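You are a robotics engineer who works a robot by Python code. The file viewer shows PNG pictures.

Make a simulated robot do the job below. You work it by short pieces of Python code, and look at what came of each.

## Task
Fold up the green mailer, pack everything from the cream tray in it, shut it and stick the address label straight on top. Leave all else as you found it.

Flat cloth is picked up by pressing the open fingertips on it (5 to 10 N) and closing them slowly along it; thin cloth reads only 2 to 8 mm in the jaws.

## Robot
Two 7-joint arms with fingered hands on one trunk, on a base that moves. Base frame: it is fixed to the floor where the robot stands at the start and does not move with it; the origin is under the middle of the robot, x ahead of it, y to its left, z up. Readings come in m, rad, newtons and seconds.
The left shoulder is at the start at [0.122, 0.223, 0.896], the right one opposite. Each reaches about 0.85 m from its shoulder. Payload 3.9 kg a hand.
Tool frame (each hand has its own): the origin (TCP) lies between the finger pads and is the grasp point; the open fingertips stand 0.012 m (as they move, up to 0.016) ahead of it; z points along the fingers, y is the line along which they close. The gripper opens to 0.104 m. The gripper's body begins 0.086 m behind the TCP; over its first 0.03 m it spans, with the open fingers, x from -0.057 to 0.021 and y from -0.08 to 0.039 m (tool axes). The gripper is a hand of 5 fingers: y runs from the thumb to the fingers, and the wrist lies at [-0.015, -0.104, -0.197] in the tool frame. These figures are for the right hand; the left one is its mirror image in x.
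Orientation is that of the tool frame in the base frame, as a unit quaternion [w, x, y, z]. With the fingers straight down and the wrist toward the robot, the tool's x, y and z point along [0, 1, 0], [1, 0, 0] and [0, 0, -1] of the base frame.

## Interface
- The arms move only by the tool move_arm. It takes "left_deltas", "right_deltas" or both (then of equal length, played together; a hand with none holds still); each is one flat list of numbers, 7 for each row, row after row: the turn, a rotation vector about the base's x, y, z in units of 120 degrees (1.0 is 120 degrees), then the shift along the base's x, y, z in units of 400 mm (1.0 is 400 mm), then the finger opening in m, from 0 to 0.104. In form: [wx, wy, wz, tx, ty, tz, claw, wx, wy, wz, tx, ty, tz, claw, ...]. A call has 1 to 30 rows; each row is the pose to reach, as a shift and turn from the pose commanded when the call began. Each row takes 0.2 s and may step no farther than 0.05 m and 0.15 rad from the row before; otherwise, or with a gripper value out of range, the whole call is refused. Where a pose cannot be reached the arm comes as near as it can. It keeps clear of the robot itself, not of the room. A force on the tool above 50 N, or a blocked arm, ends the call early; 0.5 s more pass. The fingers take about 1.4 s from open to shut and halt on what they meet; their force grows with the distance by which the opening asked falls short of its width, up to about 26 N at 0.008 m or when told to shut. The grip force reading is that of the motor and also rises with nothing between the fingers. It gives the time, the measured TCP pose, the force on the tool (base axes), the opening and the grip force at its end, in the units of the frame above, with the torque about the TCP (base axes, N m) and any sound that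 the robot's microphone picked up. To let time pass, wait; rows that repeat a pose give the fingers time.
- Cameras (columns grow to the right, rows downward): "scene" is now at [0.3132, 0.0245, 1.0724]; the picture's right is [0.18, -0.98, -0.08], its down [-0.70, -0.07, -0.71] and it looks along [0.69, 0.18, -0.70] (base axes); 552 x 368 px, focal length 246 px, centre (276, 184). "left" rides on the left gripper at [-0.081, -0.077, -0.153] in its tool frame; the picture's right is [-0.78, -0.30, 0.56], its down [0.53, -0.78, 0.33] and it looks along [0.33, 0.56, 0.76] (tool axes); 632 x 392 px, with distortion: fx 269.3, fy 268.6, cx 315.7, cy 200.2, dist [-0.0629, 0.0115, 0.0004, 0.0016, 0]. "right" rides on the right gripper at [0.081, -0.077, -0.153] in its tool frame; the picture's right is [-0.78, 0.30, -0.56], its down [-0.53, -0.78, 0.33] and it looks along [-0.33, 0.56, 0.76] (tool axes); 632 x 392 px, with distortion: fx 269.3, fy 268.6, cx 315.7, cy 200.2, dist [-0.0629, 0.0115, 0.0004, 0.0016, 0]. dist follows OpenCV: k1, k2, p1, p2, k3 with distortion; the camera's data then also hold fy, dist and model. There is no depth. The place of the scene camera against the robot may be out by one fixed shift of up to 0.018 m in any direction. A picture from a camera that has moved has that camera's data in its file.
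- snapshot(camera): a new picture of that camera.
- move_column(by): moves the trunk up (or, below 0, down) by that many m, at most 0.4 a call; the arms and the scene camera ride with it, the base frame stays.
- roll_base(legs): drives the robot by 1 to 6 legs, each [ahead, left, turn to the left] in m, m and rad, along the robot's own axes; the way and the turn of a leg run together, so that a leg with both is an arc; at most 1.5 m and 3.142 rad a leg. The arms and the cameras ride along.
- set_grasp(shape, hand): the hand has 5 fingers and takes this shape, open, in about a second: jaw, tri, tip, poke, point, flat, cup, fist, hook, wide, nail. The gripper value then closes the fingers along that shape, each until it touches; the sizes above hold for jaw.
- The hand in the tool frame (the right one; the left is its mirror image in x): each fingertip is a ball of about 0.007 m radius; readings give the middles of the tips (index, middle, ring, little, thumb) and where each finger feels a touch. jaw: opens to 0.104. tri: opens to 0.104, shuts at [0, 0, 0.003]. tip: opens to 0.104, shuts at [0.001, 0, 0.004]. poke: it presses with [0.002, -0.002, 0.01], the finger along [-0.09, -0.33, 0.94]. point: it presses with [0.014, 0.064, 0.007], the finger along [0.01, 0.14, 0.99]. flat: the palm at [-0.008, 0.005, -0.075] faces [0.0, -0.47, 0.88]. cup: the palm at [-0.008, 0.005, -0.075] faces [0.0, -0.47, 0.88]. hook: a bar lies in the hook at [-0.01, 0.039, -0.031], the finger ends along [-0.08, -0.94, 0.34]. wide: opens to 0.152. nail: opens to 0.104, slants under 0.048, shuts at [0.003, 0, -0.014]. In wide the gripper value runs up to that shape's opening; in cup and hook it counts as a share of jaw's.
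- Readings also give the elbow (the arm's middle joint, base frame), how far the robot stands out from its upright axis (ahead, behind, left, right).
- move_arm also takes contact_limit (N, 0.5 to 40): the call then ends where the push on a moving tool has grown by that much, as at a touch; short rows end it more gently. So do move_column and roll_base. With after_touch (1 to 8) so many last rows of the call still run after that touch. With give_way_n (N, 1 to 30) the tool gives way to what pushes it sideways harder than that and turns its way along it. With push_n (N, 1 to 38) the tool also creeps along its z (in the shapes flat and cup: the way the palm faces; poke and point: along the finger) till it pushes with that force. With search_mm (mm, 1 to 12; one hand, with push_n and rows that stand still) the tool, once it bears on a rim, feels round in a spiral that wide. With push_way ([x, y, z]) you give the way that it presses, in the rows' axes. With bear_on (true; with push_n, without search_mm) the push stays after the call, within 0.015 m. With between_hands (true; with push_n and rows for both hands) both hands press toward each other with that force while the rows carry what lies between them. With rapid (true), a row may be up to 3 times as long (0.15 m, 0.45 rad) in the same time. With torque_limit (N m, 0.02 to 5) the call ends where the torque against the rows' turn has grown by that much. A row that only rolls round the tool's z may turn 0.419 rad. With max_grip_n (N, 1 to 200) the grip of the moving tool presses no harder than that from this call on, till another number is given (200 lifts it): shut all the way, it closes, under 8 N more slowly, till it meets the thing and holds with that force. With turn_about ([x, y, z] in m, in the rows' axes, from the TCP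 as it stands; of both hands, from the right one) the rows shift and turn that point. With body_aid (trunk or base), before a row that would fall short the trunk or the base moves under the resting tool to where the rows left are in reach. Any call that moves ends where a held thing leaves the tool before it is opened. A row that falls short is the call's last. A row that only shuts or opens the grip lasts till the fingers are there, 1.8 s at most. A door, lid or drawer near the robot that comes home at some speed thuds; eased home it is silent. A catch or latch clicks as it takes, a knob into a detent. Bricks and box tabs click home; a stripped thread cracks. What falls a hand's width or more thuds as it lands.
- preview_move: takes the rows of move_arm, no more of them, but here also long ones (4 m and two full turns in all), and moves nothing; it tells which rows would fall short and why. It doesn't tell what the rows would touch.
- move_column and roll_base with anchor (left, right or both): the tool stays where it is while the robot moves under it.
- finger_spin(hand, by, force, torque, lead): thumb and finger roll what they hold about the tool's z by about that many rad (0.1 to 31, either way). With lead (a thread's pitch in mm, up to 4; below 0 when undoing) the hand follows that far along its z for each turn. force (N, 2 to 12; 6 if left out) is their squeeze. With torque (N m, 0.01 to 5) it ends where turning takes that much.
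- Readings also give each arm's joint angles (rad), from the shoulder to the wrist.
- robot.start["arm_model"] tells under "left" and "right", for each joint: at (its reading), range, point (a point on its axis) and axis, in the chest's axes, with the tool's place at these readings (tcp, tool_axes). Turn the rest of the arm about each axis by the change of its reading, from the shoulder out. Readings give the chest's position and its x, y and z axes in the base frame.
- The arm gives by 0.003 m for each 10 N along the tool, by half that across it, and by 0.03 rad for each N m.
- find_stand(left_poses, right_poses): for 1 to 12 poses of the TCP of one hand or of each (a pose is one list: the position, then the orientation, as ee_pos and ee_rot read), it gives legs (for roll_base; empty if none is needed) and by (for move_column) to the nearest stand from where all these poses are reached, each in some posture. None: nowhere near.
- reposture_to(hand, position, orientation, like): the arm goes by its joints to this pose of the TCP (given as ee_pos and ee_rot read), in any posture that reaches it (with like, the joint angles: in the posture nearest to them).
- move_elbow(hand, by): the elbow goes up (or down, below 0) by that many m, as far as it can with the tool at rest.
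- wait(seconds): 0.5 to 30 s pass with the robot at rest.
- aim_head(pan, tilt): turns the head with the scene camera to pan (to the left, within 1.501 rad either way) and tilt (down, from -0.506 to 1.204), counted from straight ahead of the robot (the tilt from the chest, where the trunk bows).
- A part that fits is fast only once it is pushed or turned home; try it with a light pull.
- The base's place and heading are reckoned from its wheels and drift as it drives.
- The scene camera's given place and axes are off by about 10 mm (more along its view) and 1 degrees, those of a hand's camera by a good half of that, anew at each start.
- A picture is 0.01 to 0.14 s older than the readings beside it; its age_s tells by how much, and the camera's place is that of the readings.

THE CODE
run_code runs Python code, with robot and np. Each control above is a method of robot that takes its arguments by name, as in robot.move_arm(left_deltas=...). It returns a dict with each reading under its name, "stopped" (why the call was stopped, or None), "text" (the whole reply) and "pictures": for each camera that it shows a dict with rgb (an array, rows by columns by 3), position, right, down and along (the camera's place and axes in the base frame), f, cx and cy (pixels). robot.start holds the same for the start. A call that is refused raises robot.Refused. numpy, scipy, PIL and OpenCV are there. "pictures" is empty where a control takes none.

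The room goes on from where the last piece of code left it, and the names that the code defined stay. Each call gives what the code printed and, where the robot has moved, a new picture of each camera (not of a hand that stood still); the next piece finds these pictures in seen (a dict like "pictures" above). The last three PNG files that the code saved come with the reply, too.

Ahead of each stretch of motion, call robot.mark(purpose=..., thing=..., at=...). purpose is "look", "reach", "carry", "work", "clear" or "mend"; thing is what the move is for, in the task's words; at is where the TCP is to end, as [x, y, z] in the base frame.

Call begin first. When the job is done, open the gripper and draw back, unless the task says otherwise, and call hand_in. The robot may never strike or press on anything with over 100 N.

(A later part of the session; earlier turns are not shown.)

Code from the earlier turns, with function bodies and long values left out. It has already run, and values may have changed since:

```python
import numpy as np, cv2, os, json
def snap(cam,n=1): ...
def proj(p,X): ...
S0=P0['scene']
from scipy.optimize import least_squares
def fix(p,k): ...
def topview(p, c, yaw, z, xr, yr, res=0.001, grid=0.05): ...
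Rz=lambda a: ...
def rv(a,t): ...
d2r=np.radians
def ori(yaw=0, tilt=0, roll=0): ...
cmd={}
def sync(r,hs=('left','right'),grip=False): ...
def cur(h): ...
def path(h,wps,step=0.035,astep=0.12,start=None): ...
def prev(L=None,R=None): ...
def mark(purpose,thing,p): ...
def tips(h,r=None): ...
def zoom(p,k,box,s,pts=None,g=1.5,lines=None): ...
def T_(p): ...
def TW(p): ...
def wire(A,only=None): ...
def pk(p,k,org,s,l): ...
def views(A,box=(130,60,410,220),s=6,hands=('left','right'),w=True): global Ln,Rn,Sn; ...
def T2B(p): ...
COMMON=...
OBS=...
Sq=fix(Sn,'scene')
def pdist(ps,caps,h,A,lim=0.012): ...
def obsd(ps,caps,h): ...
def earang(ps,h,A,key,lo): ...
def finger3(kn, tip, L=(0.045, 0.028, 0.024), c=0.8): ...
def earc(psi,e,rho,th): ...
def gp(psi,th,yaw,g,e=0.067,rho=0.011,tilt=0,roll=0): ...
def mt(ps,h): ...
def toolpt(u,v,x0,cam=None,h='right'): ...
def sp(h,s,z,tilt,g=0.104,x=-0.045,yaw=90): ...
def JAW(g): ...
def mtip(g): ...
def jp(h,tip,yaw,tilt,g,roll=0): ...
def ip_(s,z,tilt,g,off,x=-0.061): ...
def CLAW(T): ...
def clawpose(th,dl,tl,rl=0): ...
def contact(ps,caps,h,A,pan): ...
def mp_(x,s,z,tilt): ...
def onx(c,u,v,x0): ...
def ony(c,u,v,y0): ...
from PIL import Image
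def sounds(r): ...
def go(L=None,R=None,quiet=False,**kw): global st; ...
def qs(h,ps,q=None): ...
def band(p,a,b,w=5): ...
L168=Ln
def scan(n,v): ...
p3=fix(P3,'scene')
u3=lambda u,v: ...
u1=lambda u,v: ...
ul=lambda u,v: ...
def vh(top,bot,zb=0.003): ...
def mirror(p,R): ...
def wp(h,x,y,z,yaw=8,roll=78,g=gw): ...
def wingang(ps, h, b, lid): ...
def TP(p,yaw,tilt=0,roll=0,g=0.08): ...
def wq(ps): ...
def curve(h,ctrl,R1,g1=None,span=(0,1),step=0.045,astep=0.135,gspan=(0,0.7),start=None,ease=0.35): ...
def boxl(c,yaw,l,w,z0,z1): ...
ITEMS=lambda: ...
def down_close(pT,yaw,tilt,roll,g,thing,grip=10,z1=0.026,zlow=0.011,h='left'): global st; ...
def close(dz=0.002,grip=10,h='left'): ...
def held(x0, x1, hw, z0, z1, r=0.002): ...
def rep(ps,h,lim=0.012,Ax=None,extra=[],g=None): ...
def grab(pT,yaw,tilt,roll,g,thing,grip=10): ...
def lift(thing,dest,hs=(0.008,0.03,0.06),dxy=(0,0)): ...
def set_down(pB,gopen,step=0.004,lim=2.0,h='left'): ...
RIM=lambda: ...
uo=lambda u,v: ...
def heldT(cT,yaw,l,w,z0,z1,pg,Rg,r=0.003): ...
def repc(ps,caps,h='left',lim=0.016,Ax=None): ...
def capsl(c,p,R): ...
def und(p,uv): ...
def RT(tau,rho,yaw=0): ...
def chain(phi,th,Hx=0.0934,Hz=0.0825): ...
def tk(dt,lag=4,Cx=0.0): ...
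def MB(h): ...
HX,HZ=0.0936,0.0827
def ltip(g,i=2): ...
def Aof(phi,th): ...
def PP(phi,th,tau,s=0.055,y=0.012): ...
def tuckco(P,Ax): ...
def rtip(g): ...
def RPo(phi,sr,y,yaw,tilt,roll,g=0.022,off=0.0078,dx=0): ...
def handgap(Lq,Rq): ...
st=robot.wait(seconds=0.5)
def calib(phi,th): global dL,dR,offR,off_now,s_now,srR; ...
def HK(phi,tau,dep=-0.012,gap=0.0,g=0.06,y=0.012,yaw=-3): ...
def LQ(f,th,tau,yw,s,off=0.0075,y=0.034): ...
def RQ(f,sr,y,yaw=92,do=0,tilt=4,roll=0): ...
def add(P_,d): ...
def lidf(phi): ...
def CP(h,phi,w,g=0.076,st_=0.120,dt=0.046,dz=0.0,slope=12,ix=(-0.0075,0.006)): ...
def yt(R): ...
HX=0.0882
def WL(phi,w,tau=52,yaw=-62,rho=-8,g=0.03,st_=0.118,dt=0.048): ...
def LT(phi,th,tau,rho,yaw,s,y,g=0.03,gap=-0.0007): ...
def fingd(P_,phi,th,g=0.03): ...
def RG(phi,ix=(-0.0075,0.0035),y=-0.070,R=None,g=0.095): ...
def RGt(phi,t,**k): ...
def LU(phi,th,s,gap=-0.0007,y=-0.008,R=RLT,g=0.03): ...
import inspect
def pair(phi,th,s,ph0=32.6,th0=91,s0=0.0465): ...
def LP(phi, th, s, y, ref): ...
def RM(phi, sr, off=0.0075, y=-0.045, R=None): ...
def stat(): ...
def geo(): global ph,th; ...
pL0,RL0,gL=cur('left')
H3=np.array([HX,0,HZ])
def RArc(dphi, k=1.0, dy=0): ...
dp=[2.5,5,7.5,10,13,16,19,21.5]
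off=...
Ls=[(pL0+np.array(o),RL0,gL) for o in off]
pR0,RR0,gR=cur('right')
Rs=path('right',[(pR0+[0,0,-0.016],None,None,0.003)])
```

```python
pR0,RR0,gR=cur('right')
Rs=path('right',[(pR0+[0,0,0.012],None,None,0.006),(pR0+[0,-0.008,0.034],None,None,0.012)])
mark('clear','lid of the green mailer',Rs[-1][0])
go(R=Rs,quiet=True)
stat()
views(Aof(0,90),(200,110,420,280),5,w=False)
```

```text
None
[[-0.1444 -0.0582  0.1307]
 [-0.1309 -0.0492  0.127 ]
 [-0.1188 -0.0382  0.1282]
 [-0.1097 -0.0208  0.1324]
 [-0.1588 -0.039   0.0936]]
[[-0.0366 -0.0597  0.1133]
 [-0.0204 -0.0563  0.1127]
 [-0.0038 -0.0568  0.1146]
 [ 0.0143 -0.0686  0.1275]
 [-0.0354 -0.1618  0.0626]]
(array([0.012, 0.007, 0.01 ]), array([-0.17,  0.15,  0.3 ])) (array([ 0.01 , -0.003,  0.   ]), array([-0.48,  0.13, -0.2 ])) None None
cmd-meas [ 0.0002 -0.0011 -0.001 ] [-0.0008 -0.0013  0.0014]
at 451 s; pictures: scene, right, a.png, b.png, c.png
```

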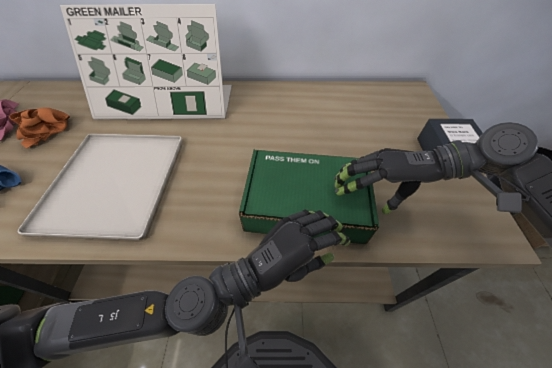

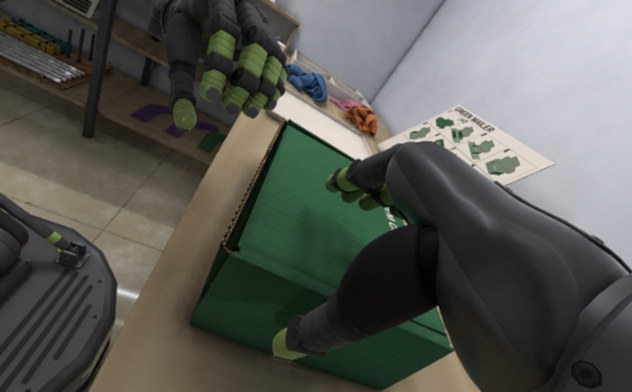

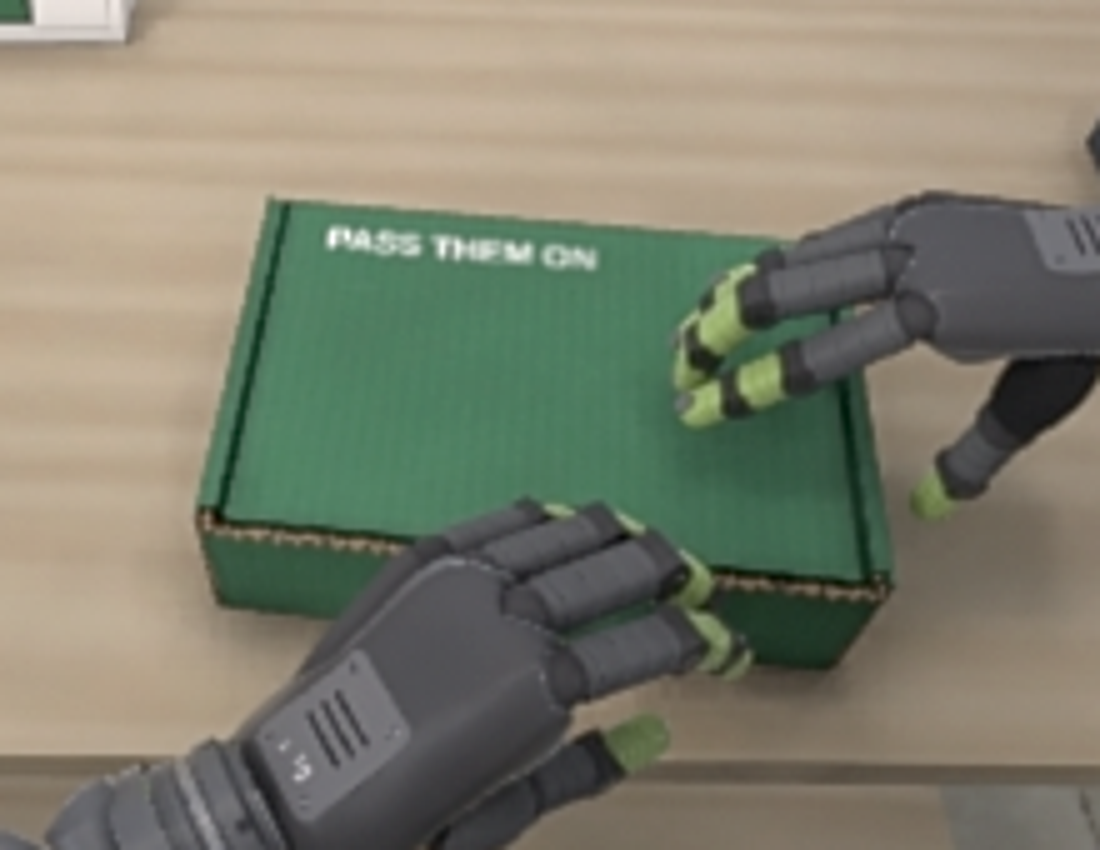

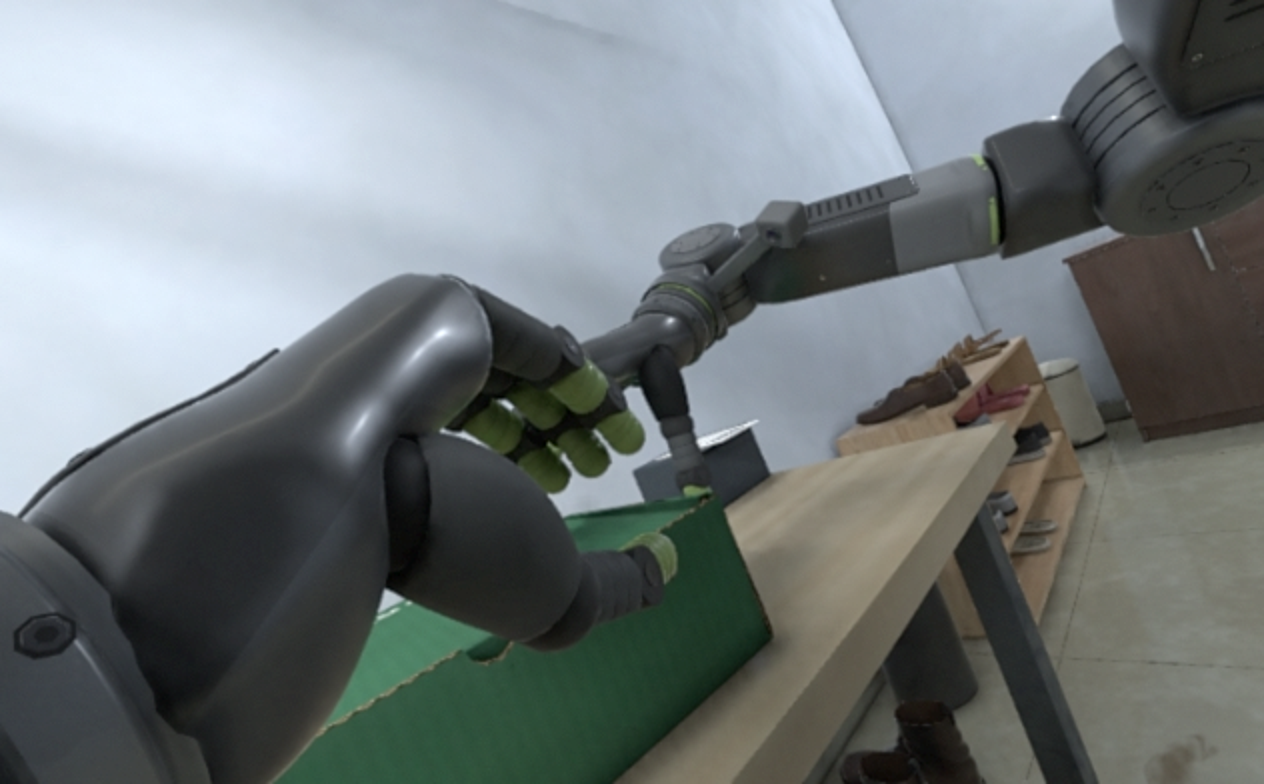

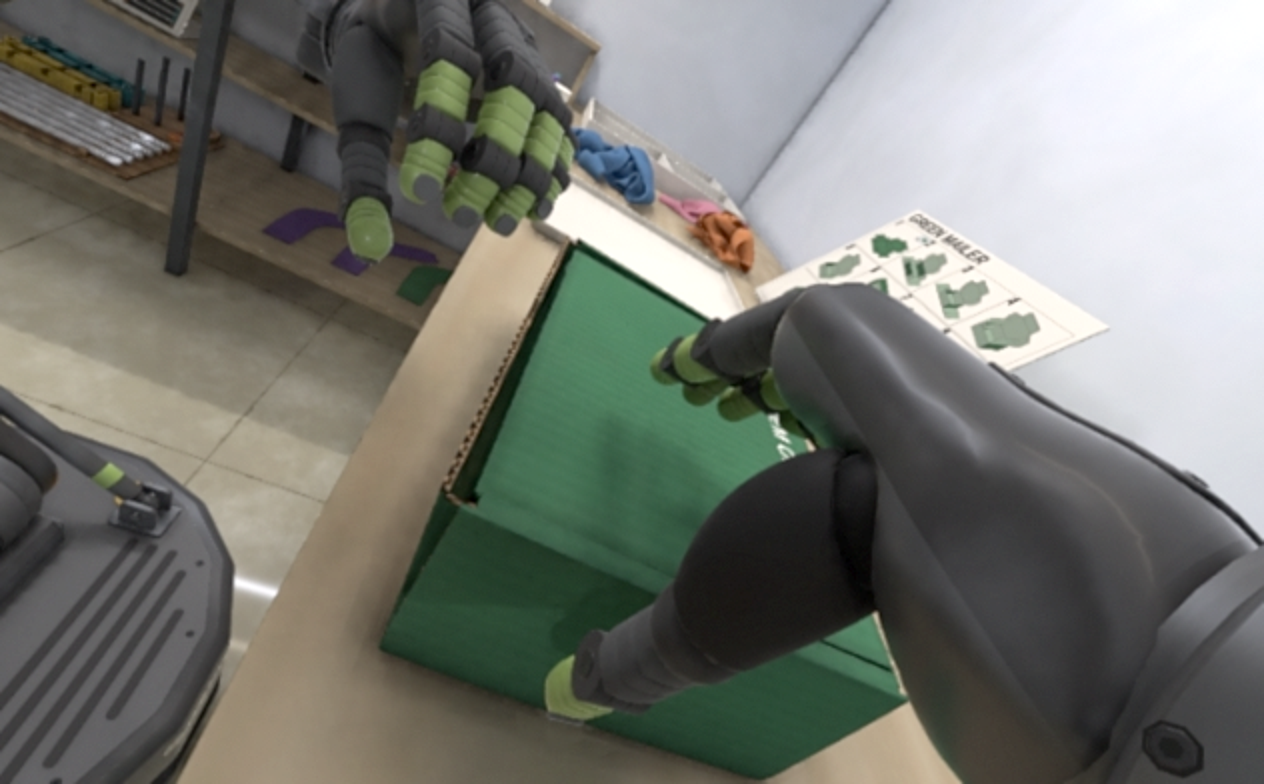

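```python
Sn=snap('scene',5);Ln=snap('left',4);Rn=snap('right',2)
zoom(Sn,'scene',(55,0,240,125),7,None,1.0).save('a.png')
zoom(Sn,'scene',(405,100,505,185),11,None,1.0).save('b.png')
zoom(Ln,'left',(300,190,410,270),11,None,1.2).save('c.png')
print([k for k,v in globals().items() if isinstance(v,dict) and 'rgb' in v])
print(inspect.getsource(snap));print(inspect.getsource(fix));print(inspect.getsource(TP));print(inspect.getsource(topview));print(OBS)
```

```text
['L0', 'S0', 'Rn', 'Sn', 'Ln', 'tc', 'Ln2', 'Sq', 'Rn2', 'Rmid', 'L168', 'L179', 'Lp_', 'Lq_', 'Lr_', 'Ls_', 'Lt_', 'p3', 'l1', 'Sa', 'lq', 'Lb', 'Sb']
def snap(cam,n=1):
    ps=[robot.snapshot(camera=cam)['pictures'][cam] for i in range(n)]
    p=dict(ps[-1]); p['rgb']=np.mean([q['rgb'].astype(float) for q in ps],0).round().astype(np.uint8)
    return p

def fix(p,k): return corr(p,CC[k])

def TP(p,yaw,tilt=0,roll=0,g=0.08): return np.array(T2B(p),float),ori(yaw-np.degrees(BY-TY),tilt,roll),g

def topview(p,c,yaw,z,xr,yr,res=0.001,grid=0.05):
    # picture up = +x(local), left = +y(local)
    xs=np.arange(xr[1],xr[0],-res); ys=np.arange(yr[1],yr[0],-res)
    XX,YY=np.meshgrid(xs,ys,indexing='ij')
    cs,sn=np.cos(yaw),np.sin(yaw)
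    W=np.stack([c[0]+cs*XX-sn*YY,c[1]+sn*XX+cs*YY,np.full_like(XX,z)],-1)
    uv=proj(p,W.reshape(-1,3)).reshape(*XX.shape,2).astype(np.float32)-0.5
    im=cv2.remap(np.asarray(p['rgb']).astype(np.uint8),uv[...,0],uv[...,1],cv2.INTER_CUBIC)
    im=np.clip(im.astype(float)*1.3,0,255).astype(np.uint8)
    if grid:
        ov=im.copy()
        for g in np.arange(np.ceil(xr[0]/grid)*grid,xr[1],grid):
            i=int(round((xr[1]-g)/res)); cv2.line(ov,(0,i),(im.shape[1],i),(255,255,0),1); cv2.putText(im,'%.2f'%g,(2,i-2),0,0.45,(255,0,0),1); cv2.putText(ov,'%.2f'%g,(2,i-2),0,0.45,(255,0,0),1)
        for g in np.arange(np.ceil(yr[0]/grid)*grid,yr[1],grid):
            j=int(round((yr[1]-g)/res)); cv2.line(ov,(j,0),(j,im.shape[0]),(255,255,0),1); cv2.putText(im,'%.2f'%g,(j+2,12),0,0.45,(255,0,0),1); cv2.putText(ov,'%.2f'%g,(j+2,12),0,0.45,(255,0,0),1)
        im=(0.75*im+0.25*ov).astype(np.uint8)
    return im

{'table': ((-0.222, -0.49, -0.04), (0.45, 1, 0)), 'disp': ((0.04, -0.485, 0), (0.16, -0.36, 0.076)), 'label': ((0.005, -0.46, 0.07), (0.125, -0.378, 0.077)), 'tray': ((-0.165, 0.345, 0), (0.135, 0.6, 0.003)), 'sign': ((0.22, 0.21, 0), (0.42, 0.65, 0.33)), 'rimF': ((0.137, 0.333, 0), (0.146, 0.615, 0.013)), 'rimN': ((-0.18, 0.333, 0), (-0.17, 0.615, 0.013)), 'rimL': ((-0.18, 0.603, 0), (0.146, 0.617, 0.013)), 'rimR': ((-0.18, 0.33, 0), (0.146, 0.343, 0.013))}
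at 455 s; pictures: a.png, b.png, c.png
```

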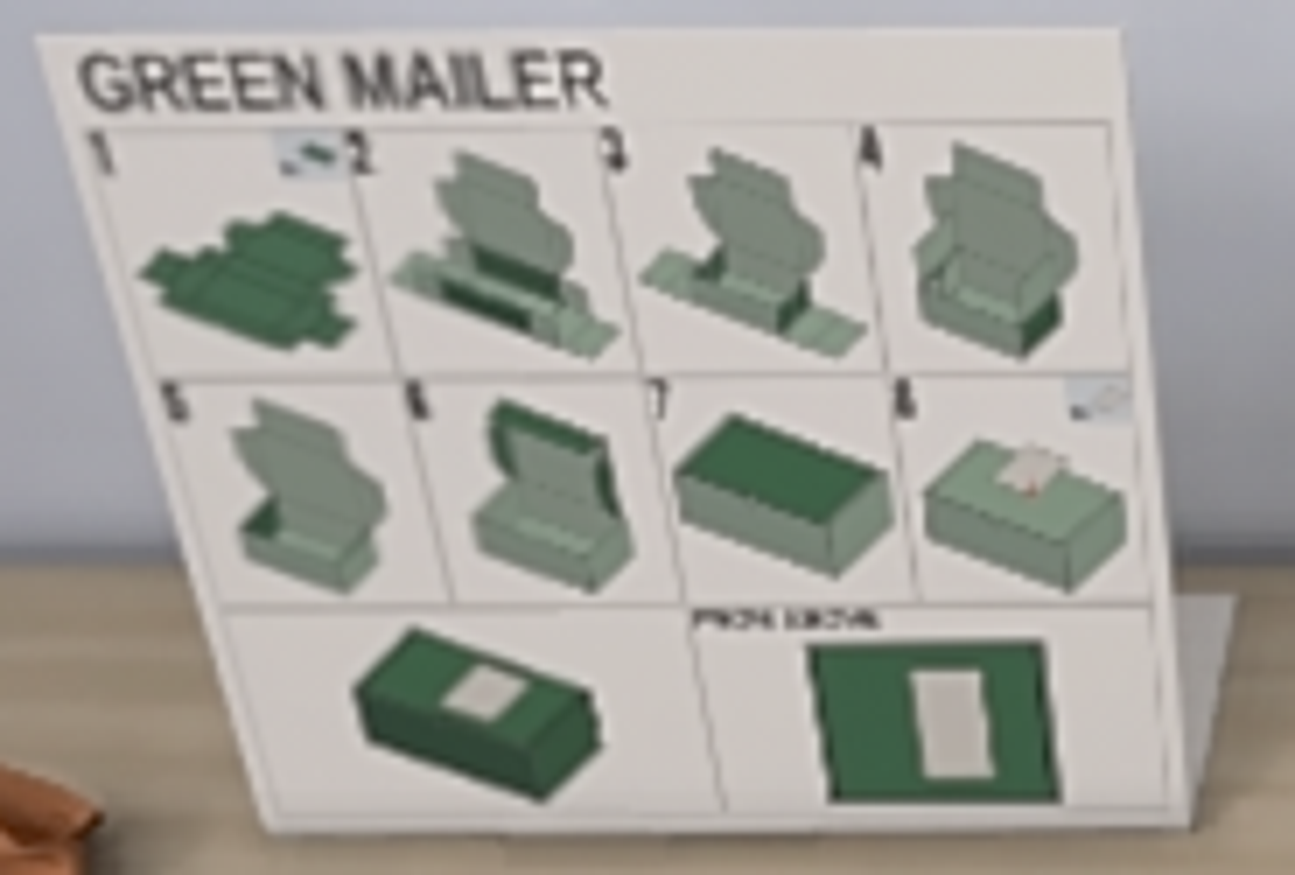

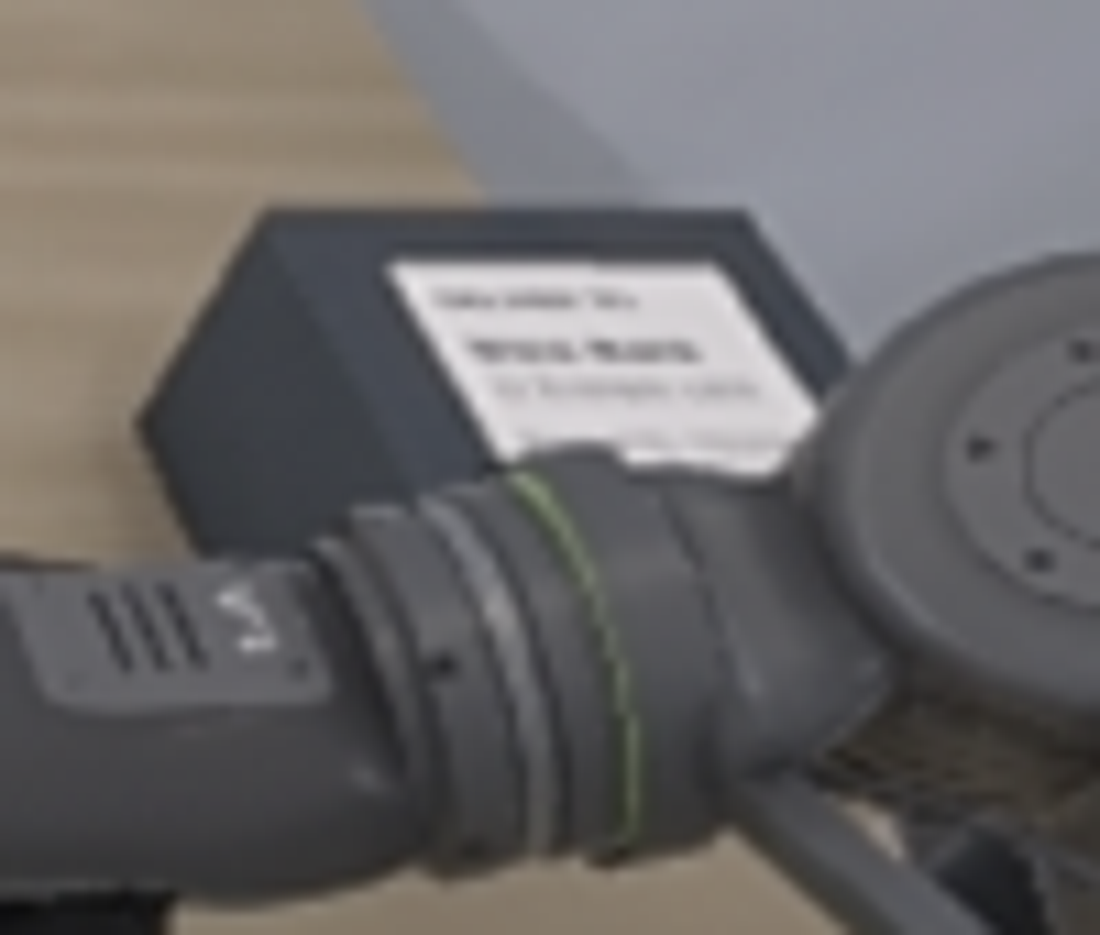

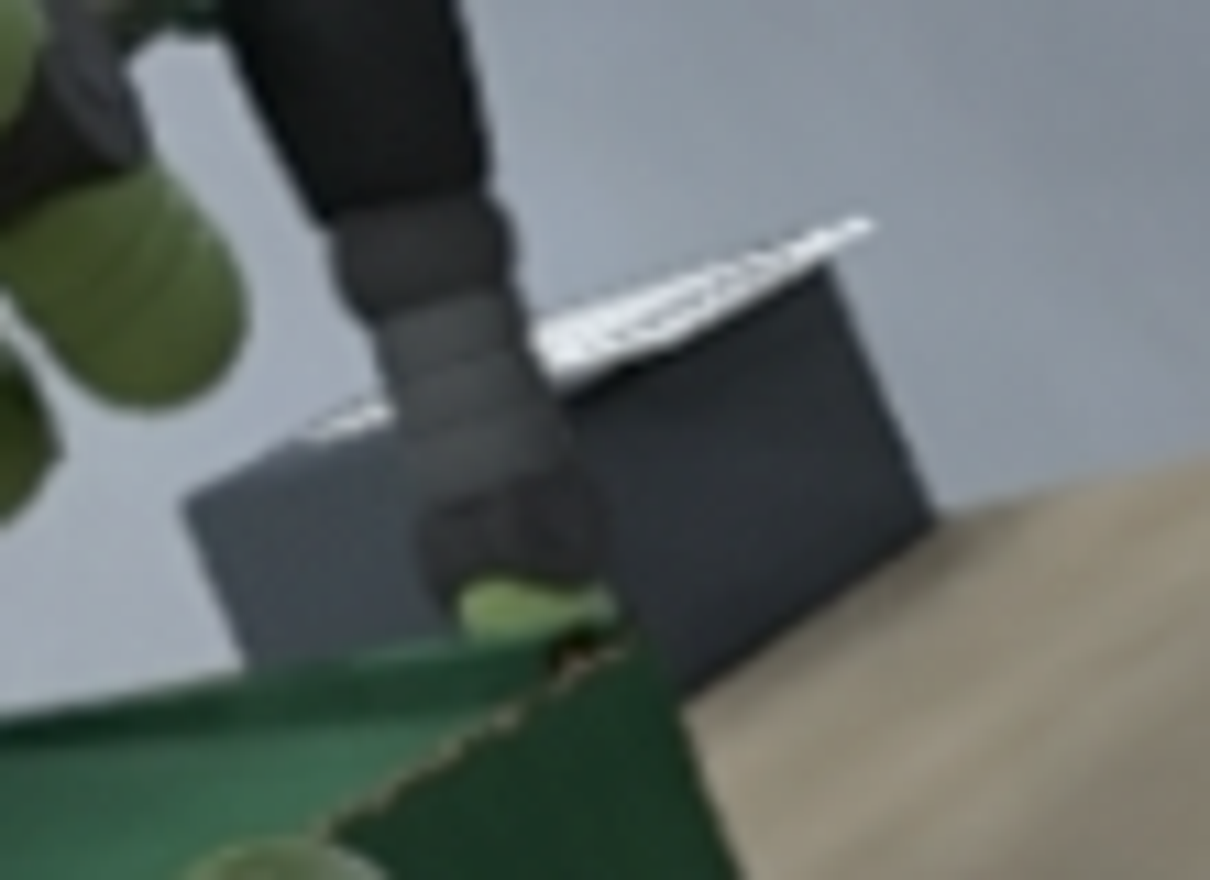

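```python
cands={}
for k in ['L0','S0','Rn2','Ln2','Sq','Rmid','L168','L179','Lp_','Lq_','Lr_','Ls_','Lt_','p3','l1','Sa','lq','Lb','Sb','tc']:
    p=globals()[k]
    kind='scene' if p['rgb'].shape[1]==552 else ('right' if k[0]=='R' else 'left')
    try:
        q=fix(p,kind);P_=TW([0.05,-0.42,0.075]);uv=proj(q,P_);dep=(P_-q['position'])@np.array(q['along'])
        print(k,kind,uv.round(0),round(dep,3),T_(np.array(q['position'])).round(3))
        if dep>0 and 20<uv[0]<p['rgb'].shape[1]-20 and 20<uv[1]<p['rgb'].shape[0]-20: cands[k]=(kind,uv)
    except Exception as e: print(k,e)
ims=[]
for k,(kind,uv) in cands.items():
    b=(int(uv[0])-45,int(uv[1])-40,int(uv[0])+45,int(uv[1])+40)
    im=np.array(Image.fromarray(globals()[k]['rgb']).crop(b).resize((360,320),Image.BICUBIC));cv2.putText(im,k,(5,20),0,0.7,(255,255,0),2);ims.append(im)
while len(ims)%4: ims.append(np.zeros_like(ims[0]))
Image.fromarray(np.vstack([np.hstack(ims[i:i+4]) for i in range(0,len(ims),4)])).save('a.png')
```

```text
L0 left [563.   1.] 0.342 [-0.124 -0.039  0.435]
S0 scene [424.  83.] 0.415 [-0.308 -0.11   0.27 ]
Rn2 right [  3869. -19127.] 0.017 [-0.028 -0.44   0.136]
Ln2 left [292. -40.] 0.429 [-0.111  0.144  0.141]
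Sq scene [426. 141.] 0.583 [-0.377 -0.067  0.485]
Rmid right [524. 652.] 0.192 [-0.291 -0.251  0.263]
L168 left [104.  60.] 0.487 [-0.283  0.177  0.164]
L179 left [106.  62.] 0.49 [-0.282  0.177  0.165]
Lp_ left [106.  63.] 0.491 [-0.282  0.176  0.164]
Lq_ left [106.  62.] 0.489 [-0.282  0.176  0.164]
Lr_ left [106.  62.] 0.489 [-0.282  0.176  0.164]
Ls_ left [106.  62.] 0.489 [-0.283  0.174  0.164]
Lt_ left [106.  62.] 0.489 [-0.284  0.174  0.164]
p3 scene [452. 151.] 0.562 [-0.339 -0.016  0.485]
l1 left [22381. -8676.] 0.111 [-0.025  0.16   0.429]
Sa scene [424. 144.] 0.611 [-0.398 -0.058  0.506]
lq left [-10000. -10000.] -0.245 [0.027 0.442 0.182]
Lb left [447. 239.] 0.728 [-0.122  0.359  0.262]
Sb scene [467. 144.] 0.61 [-0.399  0.048  0.506]
tc left [-237.  202.] 0.517 [-0.588 -0.106 -0.932]
at 455 s; pictures: a.png
```

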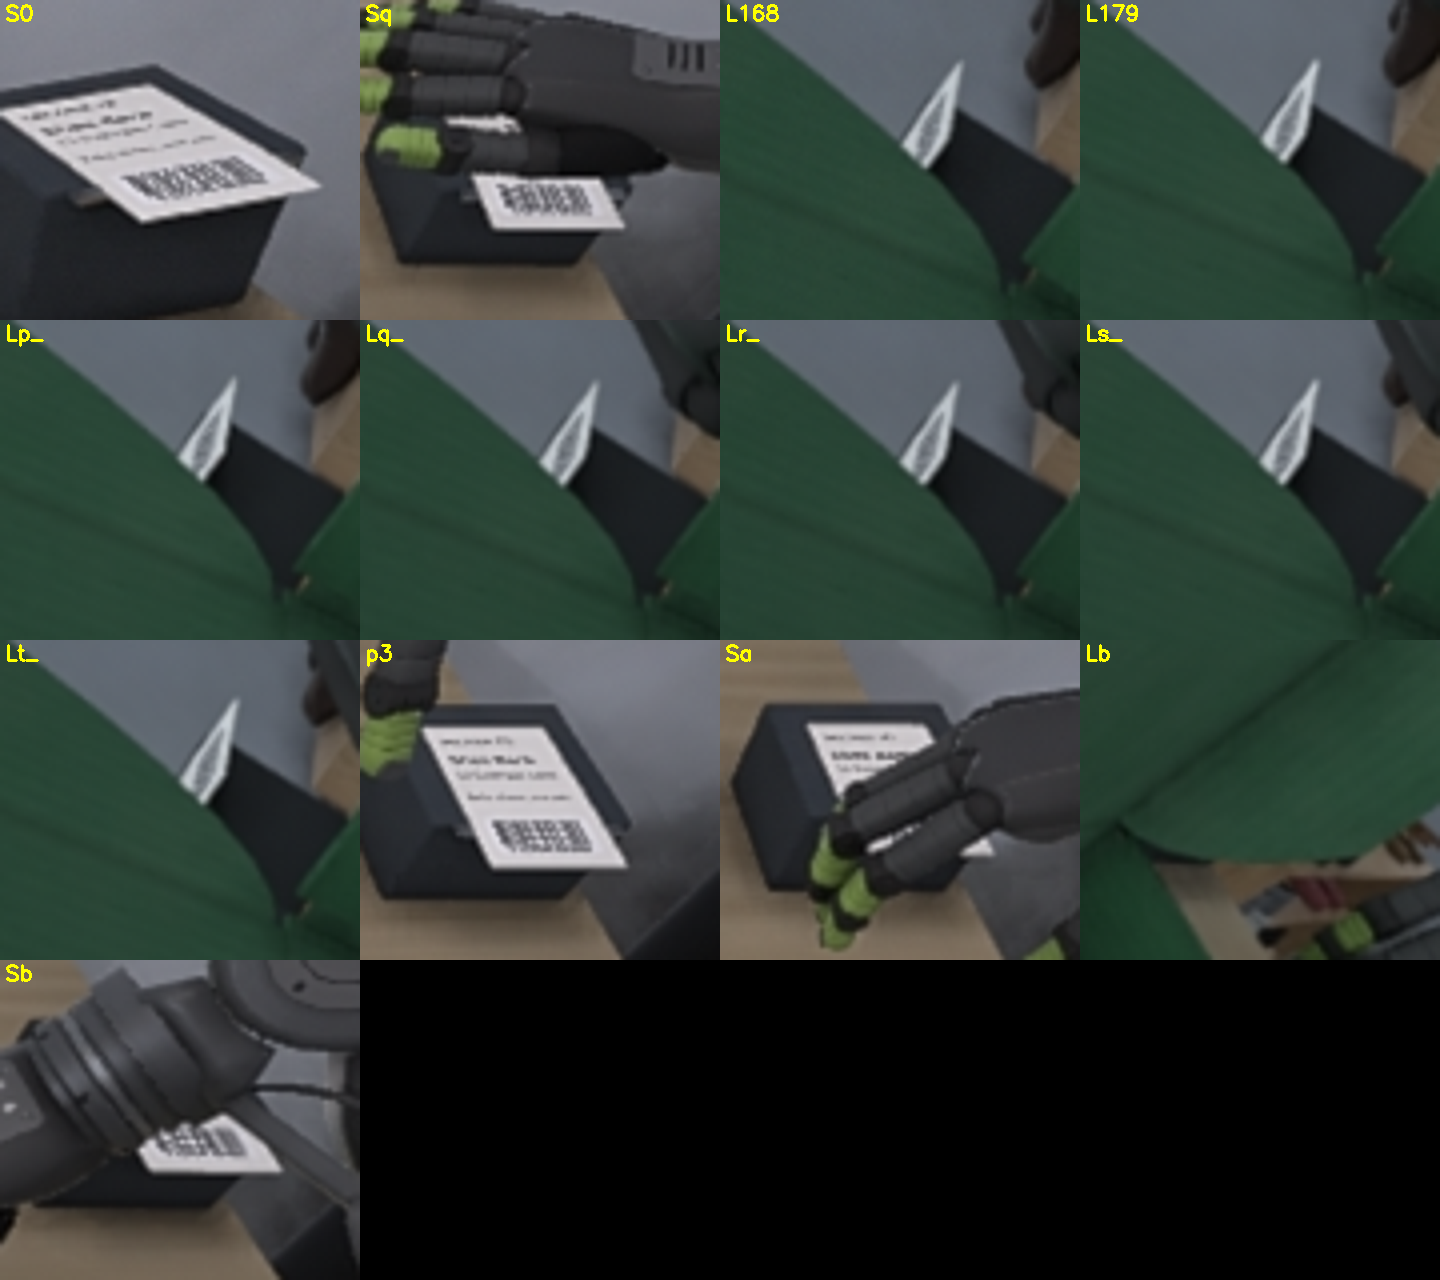

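```python
def cr(p,b,s=9,g=1.4):
    im=np.array(Image.fromarray(p['rgb']).crop(b).resize(((b[2]-b[0])*s,(b[3]-b[1])*s),Image.BICUBIC)).astype(float)
    return np.clip(im*g,0,255).astype(np.uint8)
Image.fromarray(cr(S0,(365,45,475,135),11,1.25)).save('a.png')
Image.fromarray(cr(p3,(405,115,505,190),11,1.25)).save('b.png')
Image.fromarray(np.hstack([cr(Sq,(385,130,460,190),8,1.25),cr(L168,(85,25,145,85),8,1.3)])).save('c.png')
```

```text
at 455 s; pictures: a.png, b.png, c.png
```

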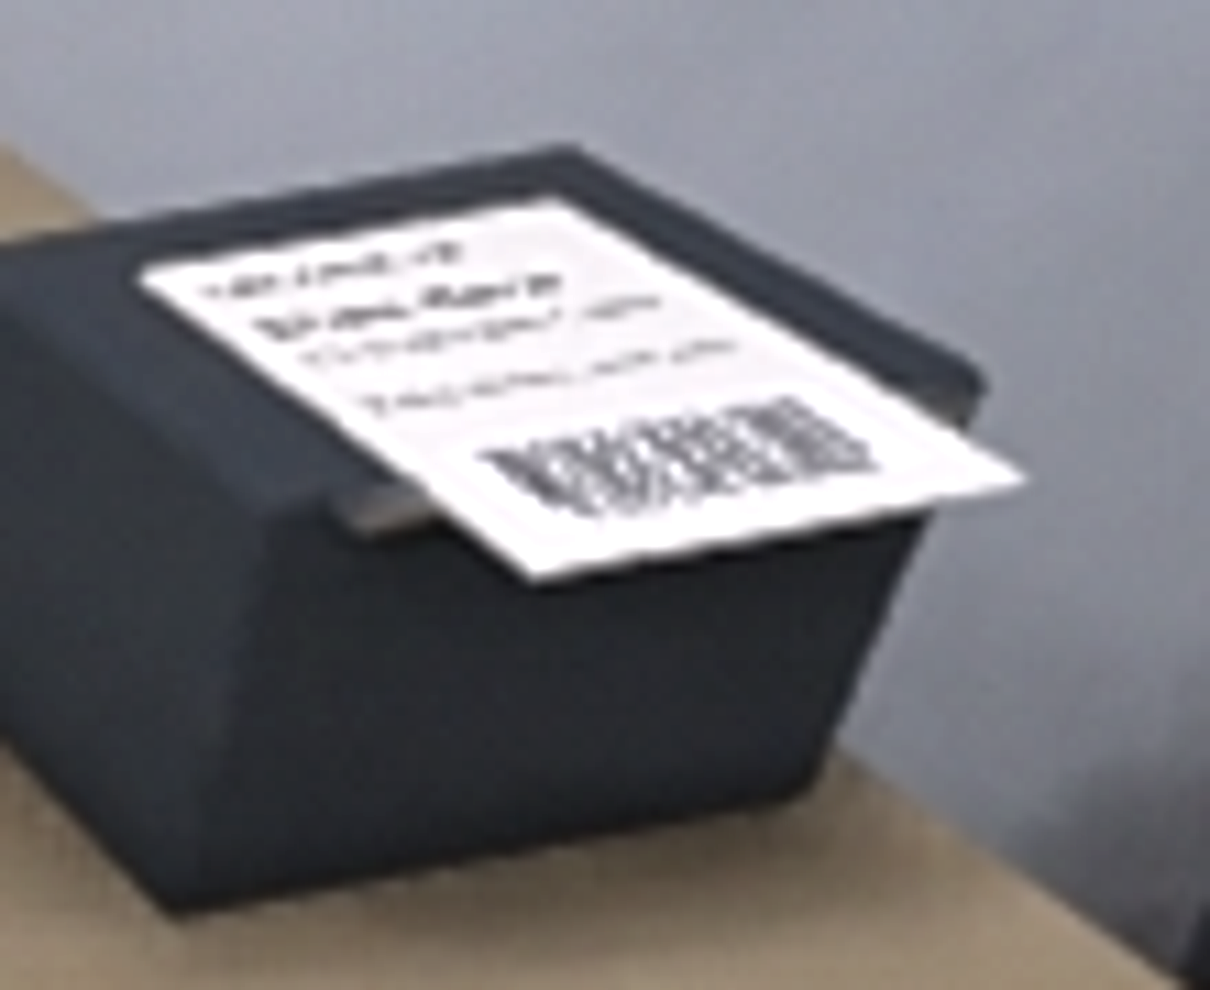

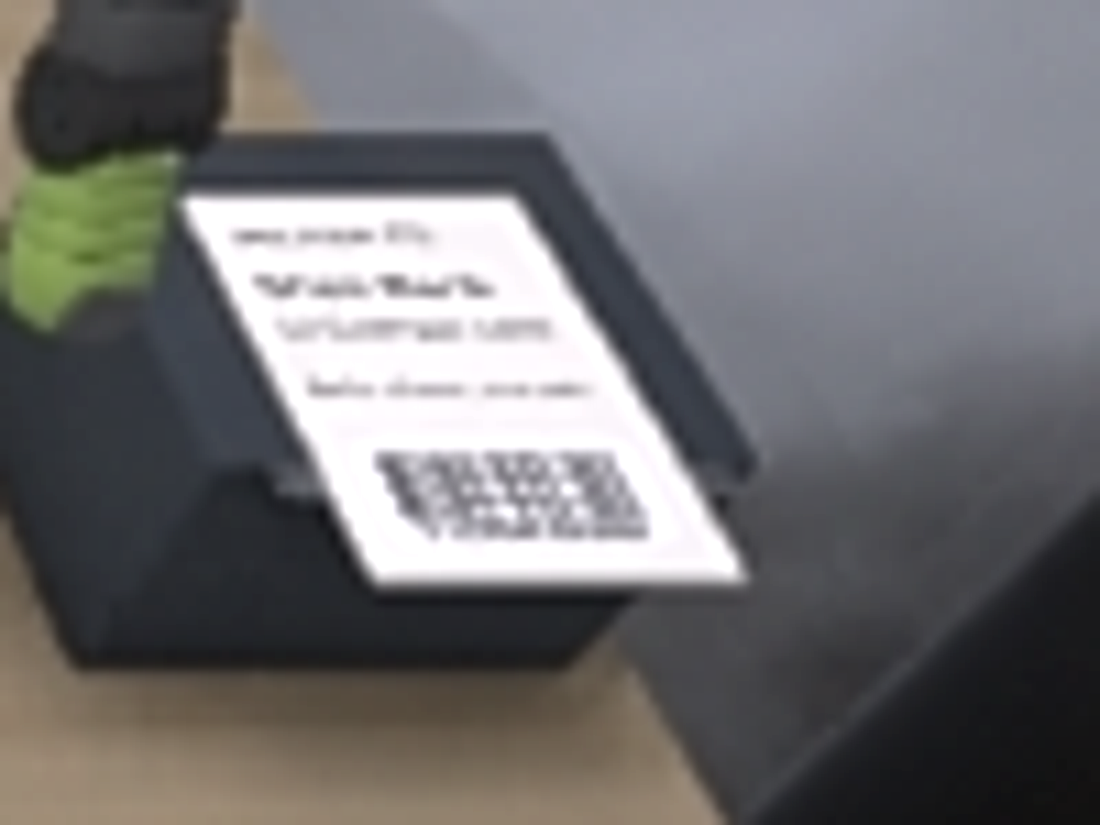

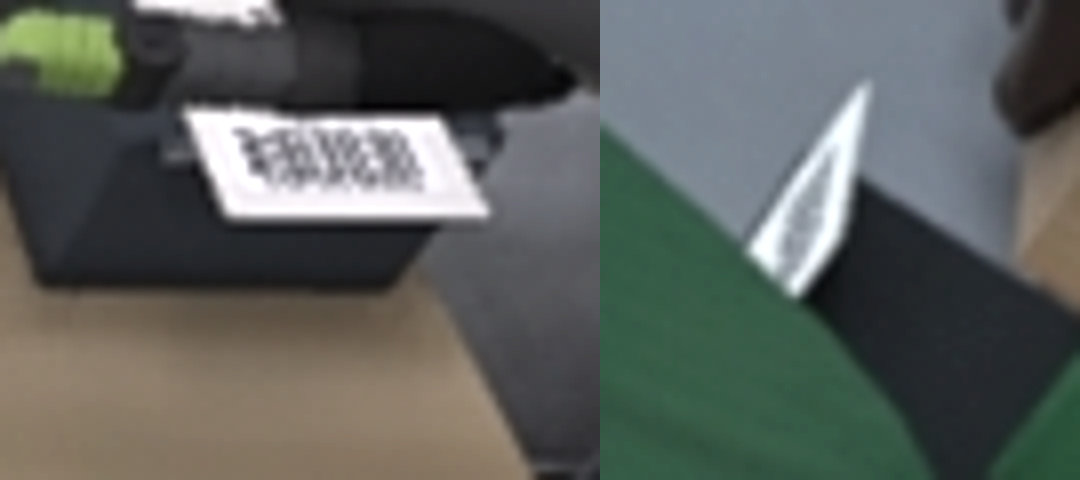

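```python
LBL=pk(S0,'scene',(365,45),11,[(134,277,'FL'),(555,198,'FR'),(1030,478,'NR'),(533,581,'NL'),(570,143,'dFR'),(992,372,'dNR'),(265,505,'dNL'),(172,922,'bNL'),(806,800,'bNR'),(362,536,'lipL')])
LBL+=pk(p3,'scene',(405,115),11,[(178,197,'FL'),(512,194,'FR'),(750,583,'NR'),(377,585,'NL'),(548,133,'dFR'),(765,462,'dNR'),(222,467,'dNL'),(78,668,'bNL'),(568,668,'bNR'),(287,498,'lipL')])
LBL+=pk(Sq,'scene',(385,130),8,[(493,217,'NR'),(227,219,'NL'),(42,289,'bNL'),(388,291,'bNR')])
LBL+=pk(L168,'left',(85,25),8,[(272,78,'NR'),(246,238,'NL')])
LBL+=pk(Sn,'scene',(405,100),11,[(385,262,'FL'),(712,263,'FR'),(748,210,'dFR'),(268,208,'dFL'),(133,422,'bFL')])
LBL+=pk(Ln,'left',(300,190),11,[(880,220,'NR'),(640,350,'NL'),(180,500,'dFL'),(942,520,'bNR')])
def lab(v):
    cx,cy,z,yaw,L,Wd,x0,x1,hw,lip,hl=v;R_=Rz(yaw);c=np.array([cx,cy,0])
    P={'FL':(L/2,Wd/2,z),'FR':(L/2,-Wd/2,z),'NR':(-L/2,-Wd/2,z),'NL':(-L/2,Wd/2,z),'dFR':(x1,-hw,z-.001),'dFL':(x1,hw,z-.001),'dNR':(x0,-hw,z-.001),'dNL':(x0,hw,z-.001),'bNL':(x0,hw,0),'bNR':(x0,-hw,0),'bFL':(x1,hw,0),'lipL':(lip,hl,z-.002)}
    return {k:c+R_@np.array(p) for k,p in P.items()}
def f(v):
    P=lab(v);return np.concatenate([proj(o[0],TW(P[o[3]]))-np.array(o[1:3]) for o in LBL])
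s_=least_squares(f,[0.065,-0.42,0.075,0,0.113,0.078,-0.025,0.09,0.06,-0.03,0.05],x_scale=0.001)
vL=s_.x;print(vL.round(4),np.degrees(vL[3]));print(s_.fun.round(1).reshape(-1,2).T)
print({k:p.round(4) for k,p in lab(vL).items()})
```

```text
[ 0.0628 -0.4134  0.0749 -0.0275  0.1176  0.0753 -0.0236  0.0827  0.0561 -0.0352  0.0487] -1.577161790733615
[[ 1.5  1.3  1.1  0.5  1.7  0.   1.9  0.4 -0.2  0.9  0.6  1.2  1.5  0.4  1.2  1.   0.2 -1.1 -0.4 -0.8 -0.4 -0.9 -1.9 -1.3 -1.4 -2.2 -1.6 -2.4 -2.7
  -1.2 -1.2  0.3  2.3 -0.  -0. ]
 [ 0.9  2.2  3.4  1.5  2.   2.8  1.1  1.7  3.   1.3 -3.2 -2.6 -1.2 -1.8 -3.1 -1.8 -2.8 -0.8 -0.2 -1.5 -1.6 -2.4 -1.5 -0.9 -0.2 -0.1  0.9  1.5  0.9
   0.2  0.9 -0.1 -1.  -0.   1.6]]
{'FL': array([ 0.1226, -0.3774,  0.0749]), 'FR': array([ 0.1206, -0.4527,  0.0749]), 'NR': array([ 0.003 , -0.4495,  0.0749]), 'NL': array([ 0.0051, -0.3742,  0.0749]), 'dFR': array([ 0.1439, -0.4718,  0.0739]), 'dFL': array([ 0.147 , -0.3596,  0.0739]), 'dNR': array([ 0.0377, -0.4689,  0.0739]), 'dNL': array([ 0.0408, -0.3567,  0.0739]), 'bNL': array([ 0.0408, -0.3567,  0.    ]), 'bNR': array([ 0.0377, -0.4689,  0.    ]), 'bFL': array([ 0.147 , -0.3596,  0.    ]), 'lipL': array([ 0.029 , -0.3637,  0.0729])}
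at 455 s; pictures: none, as the robot has not moved
```

```python
print([ (np.round(a,3).tolist(),np.round(b,3).tolist(),r) for a,b,r in COMMON]); print([(np.round(a,3).tolist(),np.round(b,3).tolist(),r) for a,b,r in JAW(0.001)])
A=Aof(-1.5,88)
sync(st)
pre=TP((-0.035,-0.412,0.081),-1.5,65,0,0.04)
gr=TP((0.0165,-0.412,0.077),-1.5,65,0,0.04)
pR0,RR0,gR=cur('right')
Rs=curve('right',[pR0+[-0.01,-0.05,0.05],np.array(T2B((-0.09,-0.30,0.13))),np.array(T2B((-0.075,-0.405,0.088))),pre[0]],pre[1],0.04,span=(0.05,0.95),gspan=(0.3,0.9))
rep(Rs,'right',0.03);print(obsd(gr,JAW(0.04)+COMMON,'right'));print({k:v for q_ in Rs for k,v in obsd(q_,COMMON,'right').items() if v[0]<35})
pL0,RL0,gL=cur('left')
RLP=ori(-70,3,0)
Ls=curve('left',[pL0+[0.0,0.04,0.04],(-0.05,0.10,0.17),(0.03,0.09,0.145)],RLP,0.0,span=(0.05,0.95))
rep(Ls,'left',0.03);print(len(Ls),len(Rs))
r=prev(L=Ls,R=Rs+path('right',[gr],start=pre))
```

```text
[([-0.015, -0.055, -0.131], [-0.015, -0.075, -0.158], 0.033), ([-0.015, -0.104, -0.197], [-0.015, -0.104, -0.197], 0.052), ([0.081, -0.08, -0.158], [0.084, -0.086, -0.166], 0.022)]
[([0.008, 0.02, -0.07], [0.006, 0.024, -0.037], 0.009), ([0.006, 0.024, -0.037], [0.006, 0.013, -0.014], 0.008), ([0.006, 0.013, -0.014], [0.006, 0.008, 0.004], 0.007), ([-0.011, 0.02, -0.07], [-0.011, 0.024, -0.037], 0.009), ([-0.011, 0.024, -0.037], [-0.011, 0.013, -0.014], 0.008), ([-0.011, 0.013, -0.014], [-0.011, 0.008, 0.004], 0.007), ([-0.029, 0.02, -0.07], [-0.028, 0.025, -0.039], 0.009), ([-0.028, 0.025, -0.039], [-0.028, 0.014, -0.017], 0.008), ([-0.028, 0.014, -0.017], [-0.028, 0.008, 0.0], 0.007), ([-0.046, 0.02, -0.07], [-0.042, 0.023, -0.043], 0.009), ([-0.042, 0.023, -0.043], [-0.042, 0.015, -0.026], 0.008), ([-0.042, 0.015, -0.026], [-0.042, 0.01, -0.012], 0.007), ([0.002, -0.022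, -0.024], [0.0, -0.008, 0.003], 0.008), ([0.005, -0.036, -0.055], [0.002, -0.022, -0.024], 0.01), ([0.008, -0.035, -0.1], [0.005, -0.036, -0.055], 0.014), ([0.003, 0.012, -0.088], [0.0, -0.04, -0.122], 0.014), ([-0.019, 0.012, -0.088], [-0.018, -0.04, -0.122], 0.014), ([-0.041, 0.012, -0.088], [-0.035, -0.04, -0.122], 0.014)]
14 rows; near {'table': (26.6, 19.0, 13), 'label': (29.5, 2.9, 13)}
{'table': (14.0, 19.0), 'disp': (18.2, 2.9), 'label': (11.2, 12.7)}
{'table': (26.6, 1.0)}
9 rows; near {}
9 14
preview 16 every row is in reach
left fingertips at the last pose, as now bent (base frame): [[0.525, 0.264, 0.925], [0.539, 0.274, 0.925], [0.552, 0.282, 0.929], [0.566, 0.291, 0.941], [0.504, 0.303, 0.924]]
right fingertips at the last pose, as now bent (base frame): [[0.772, -0.124, 0.911], [0.779, -0.139, 0.912], [0.781, -0.155, 0.914], [0.769, -0.177, 0.919], [0.727, -0.147, 0.806]]
at 457 s; pictures: scene
```

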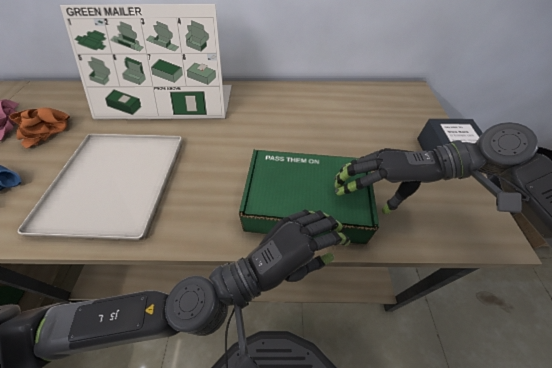

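```python
mark('reach','address label',gr[0])
st=robot.set_grasp(shape='tri',hand='right');print(st['right_fingertips'],st['right_grip_width'])
cmd['right'][2]=0.104
Ls=curve('left',[pL0+[0.0,0.04,0.04],(-0.05,0.10,0.17),(0.03,0.09,0.145)],RLP,0.004,span=(0.05,0.95),astep=0.09)
go(L=Ls,R=Rs,quiet=True)
stat();print(st['right_elbow'],T_(np.array(st['right_elbow'])),st['right_fingertips'],st['left_fingertips'])
Sn=snap('scene',4);Ln=snap('left',3);Rn=snap('right',3)
PL=lab(vL);lnL=[[T2B(PL[k]) for k in ('FL','FR','NR','NL','FL')],[T2B(PL[k]) for k in ('dFL','dFR','dNR','dNL','dFL')],[T2B(PL[k]) for k in ('dNL','bNL','bNR','dNR')]]
zoom(Sn,'scene',(405,105,530,215),9,list(tips('right')),1.2,lnL).save('a.png')
zoom(Rn,'right',(0,0,632,392),2,list(tips('right')),1.3,lnL).save('b.png')
zoom(Ln,'left',(0,0,632,392),2,None,1.3,wire(A,['lid','f','sL','sR'])+lnL).save('c.png')
```

```text
[[0.0087, 0.0595, 0.0032], [-0.0088, 0.059, 0.0042], [-0.025, -0.0077, -0.05], [-0.0361, -0.0096, -0.0557], [0.0003, -0.0584, 0.0023]] 0.0984
None
[[0.0274 0.0793 0.1432]
 [0.0434 0.0843 0.1436]
 [0.0595 0.0904 0.1471]
 [0.0735 0.0937 0.1599]
 [0.0274 0.0987 0.1444]]
[[ 0.1014 -0.3784  0.1024]
 [ 0.1034 -0.3946  0.1026]
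 [ 0.0364 -0.4169  0.0966]
 [ 0.0305 -0.4279  0.0995]
 [ 0.0775 -0.388   0.053 ]]
(array([-0.015, -0.017,  0.02 ]), array([-1.02,  0.8 , -0.4 ])) (array([ 0.037, -0.052, -0.01 ]), array([ 0.89, -0.15,  0.  ])) None None
cmd-meas [-0.0002  0.0005 -0.0023] [0.0006 0.     0.001 ]
[0.194, -0.2257, 0.8266] [-0.5321 -0.2901  0.0444] [[0.008, 0.0266, 0.0041], [-0.0083, 0.0271, 0.0047], [-0.0254, -0.0073, -0.0549], [-0.0359, -0.0075, -0.0622], [0.0003, -0.0285, 0.0027]] [[-0.0061, 0.0084, 0.0046], [0.0106, 0.0093, 0.0042], [0.0278, 0.0093, 0.0007], [0.0421, 0.0118, -0.012], [0.0006, -0.0097, 0.0024]]
at 463 s; pictures: scene, right, left, a.png, b.png, c.png
```

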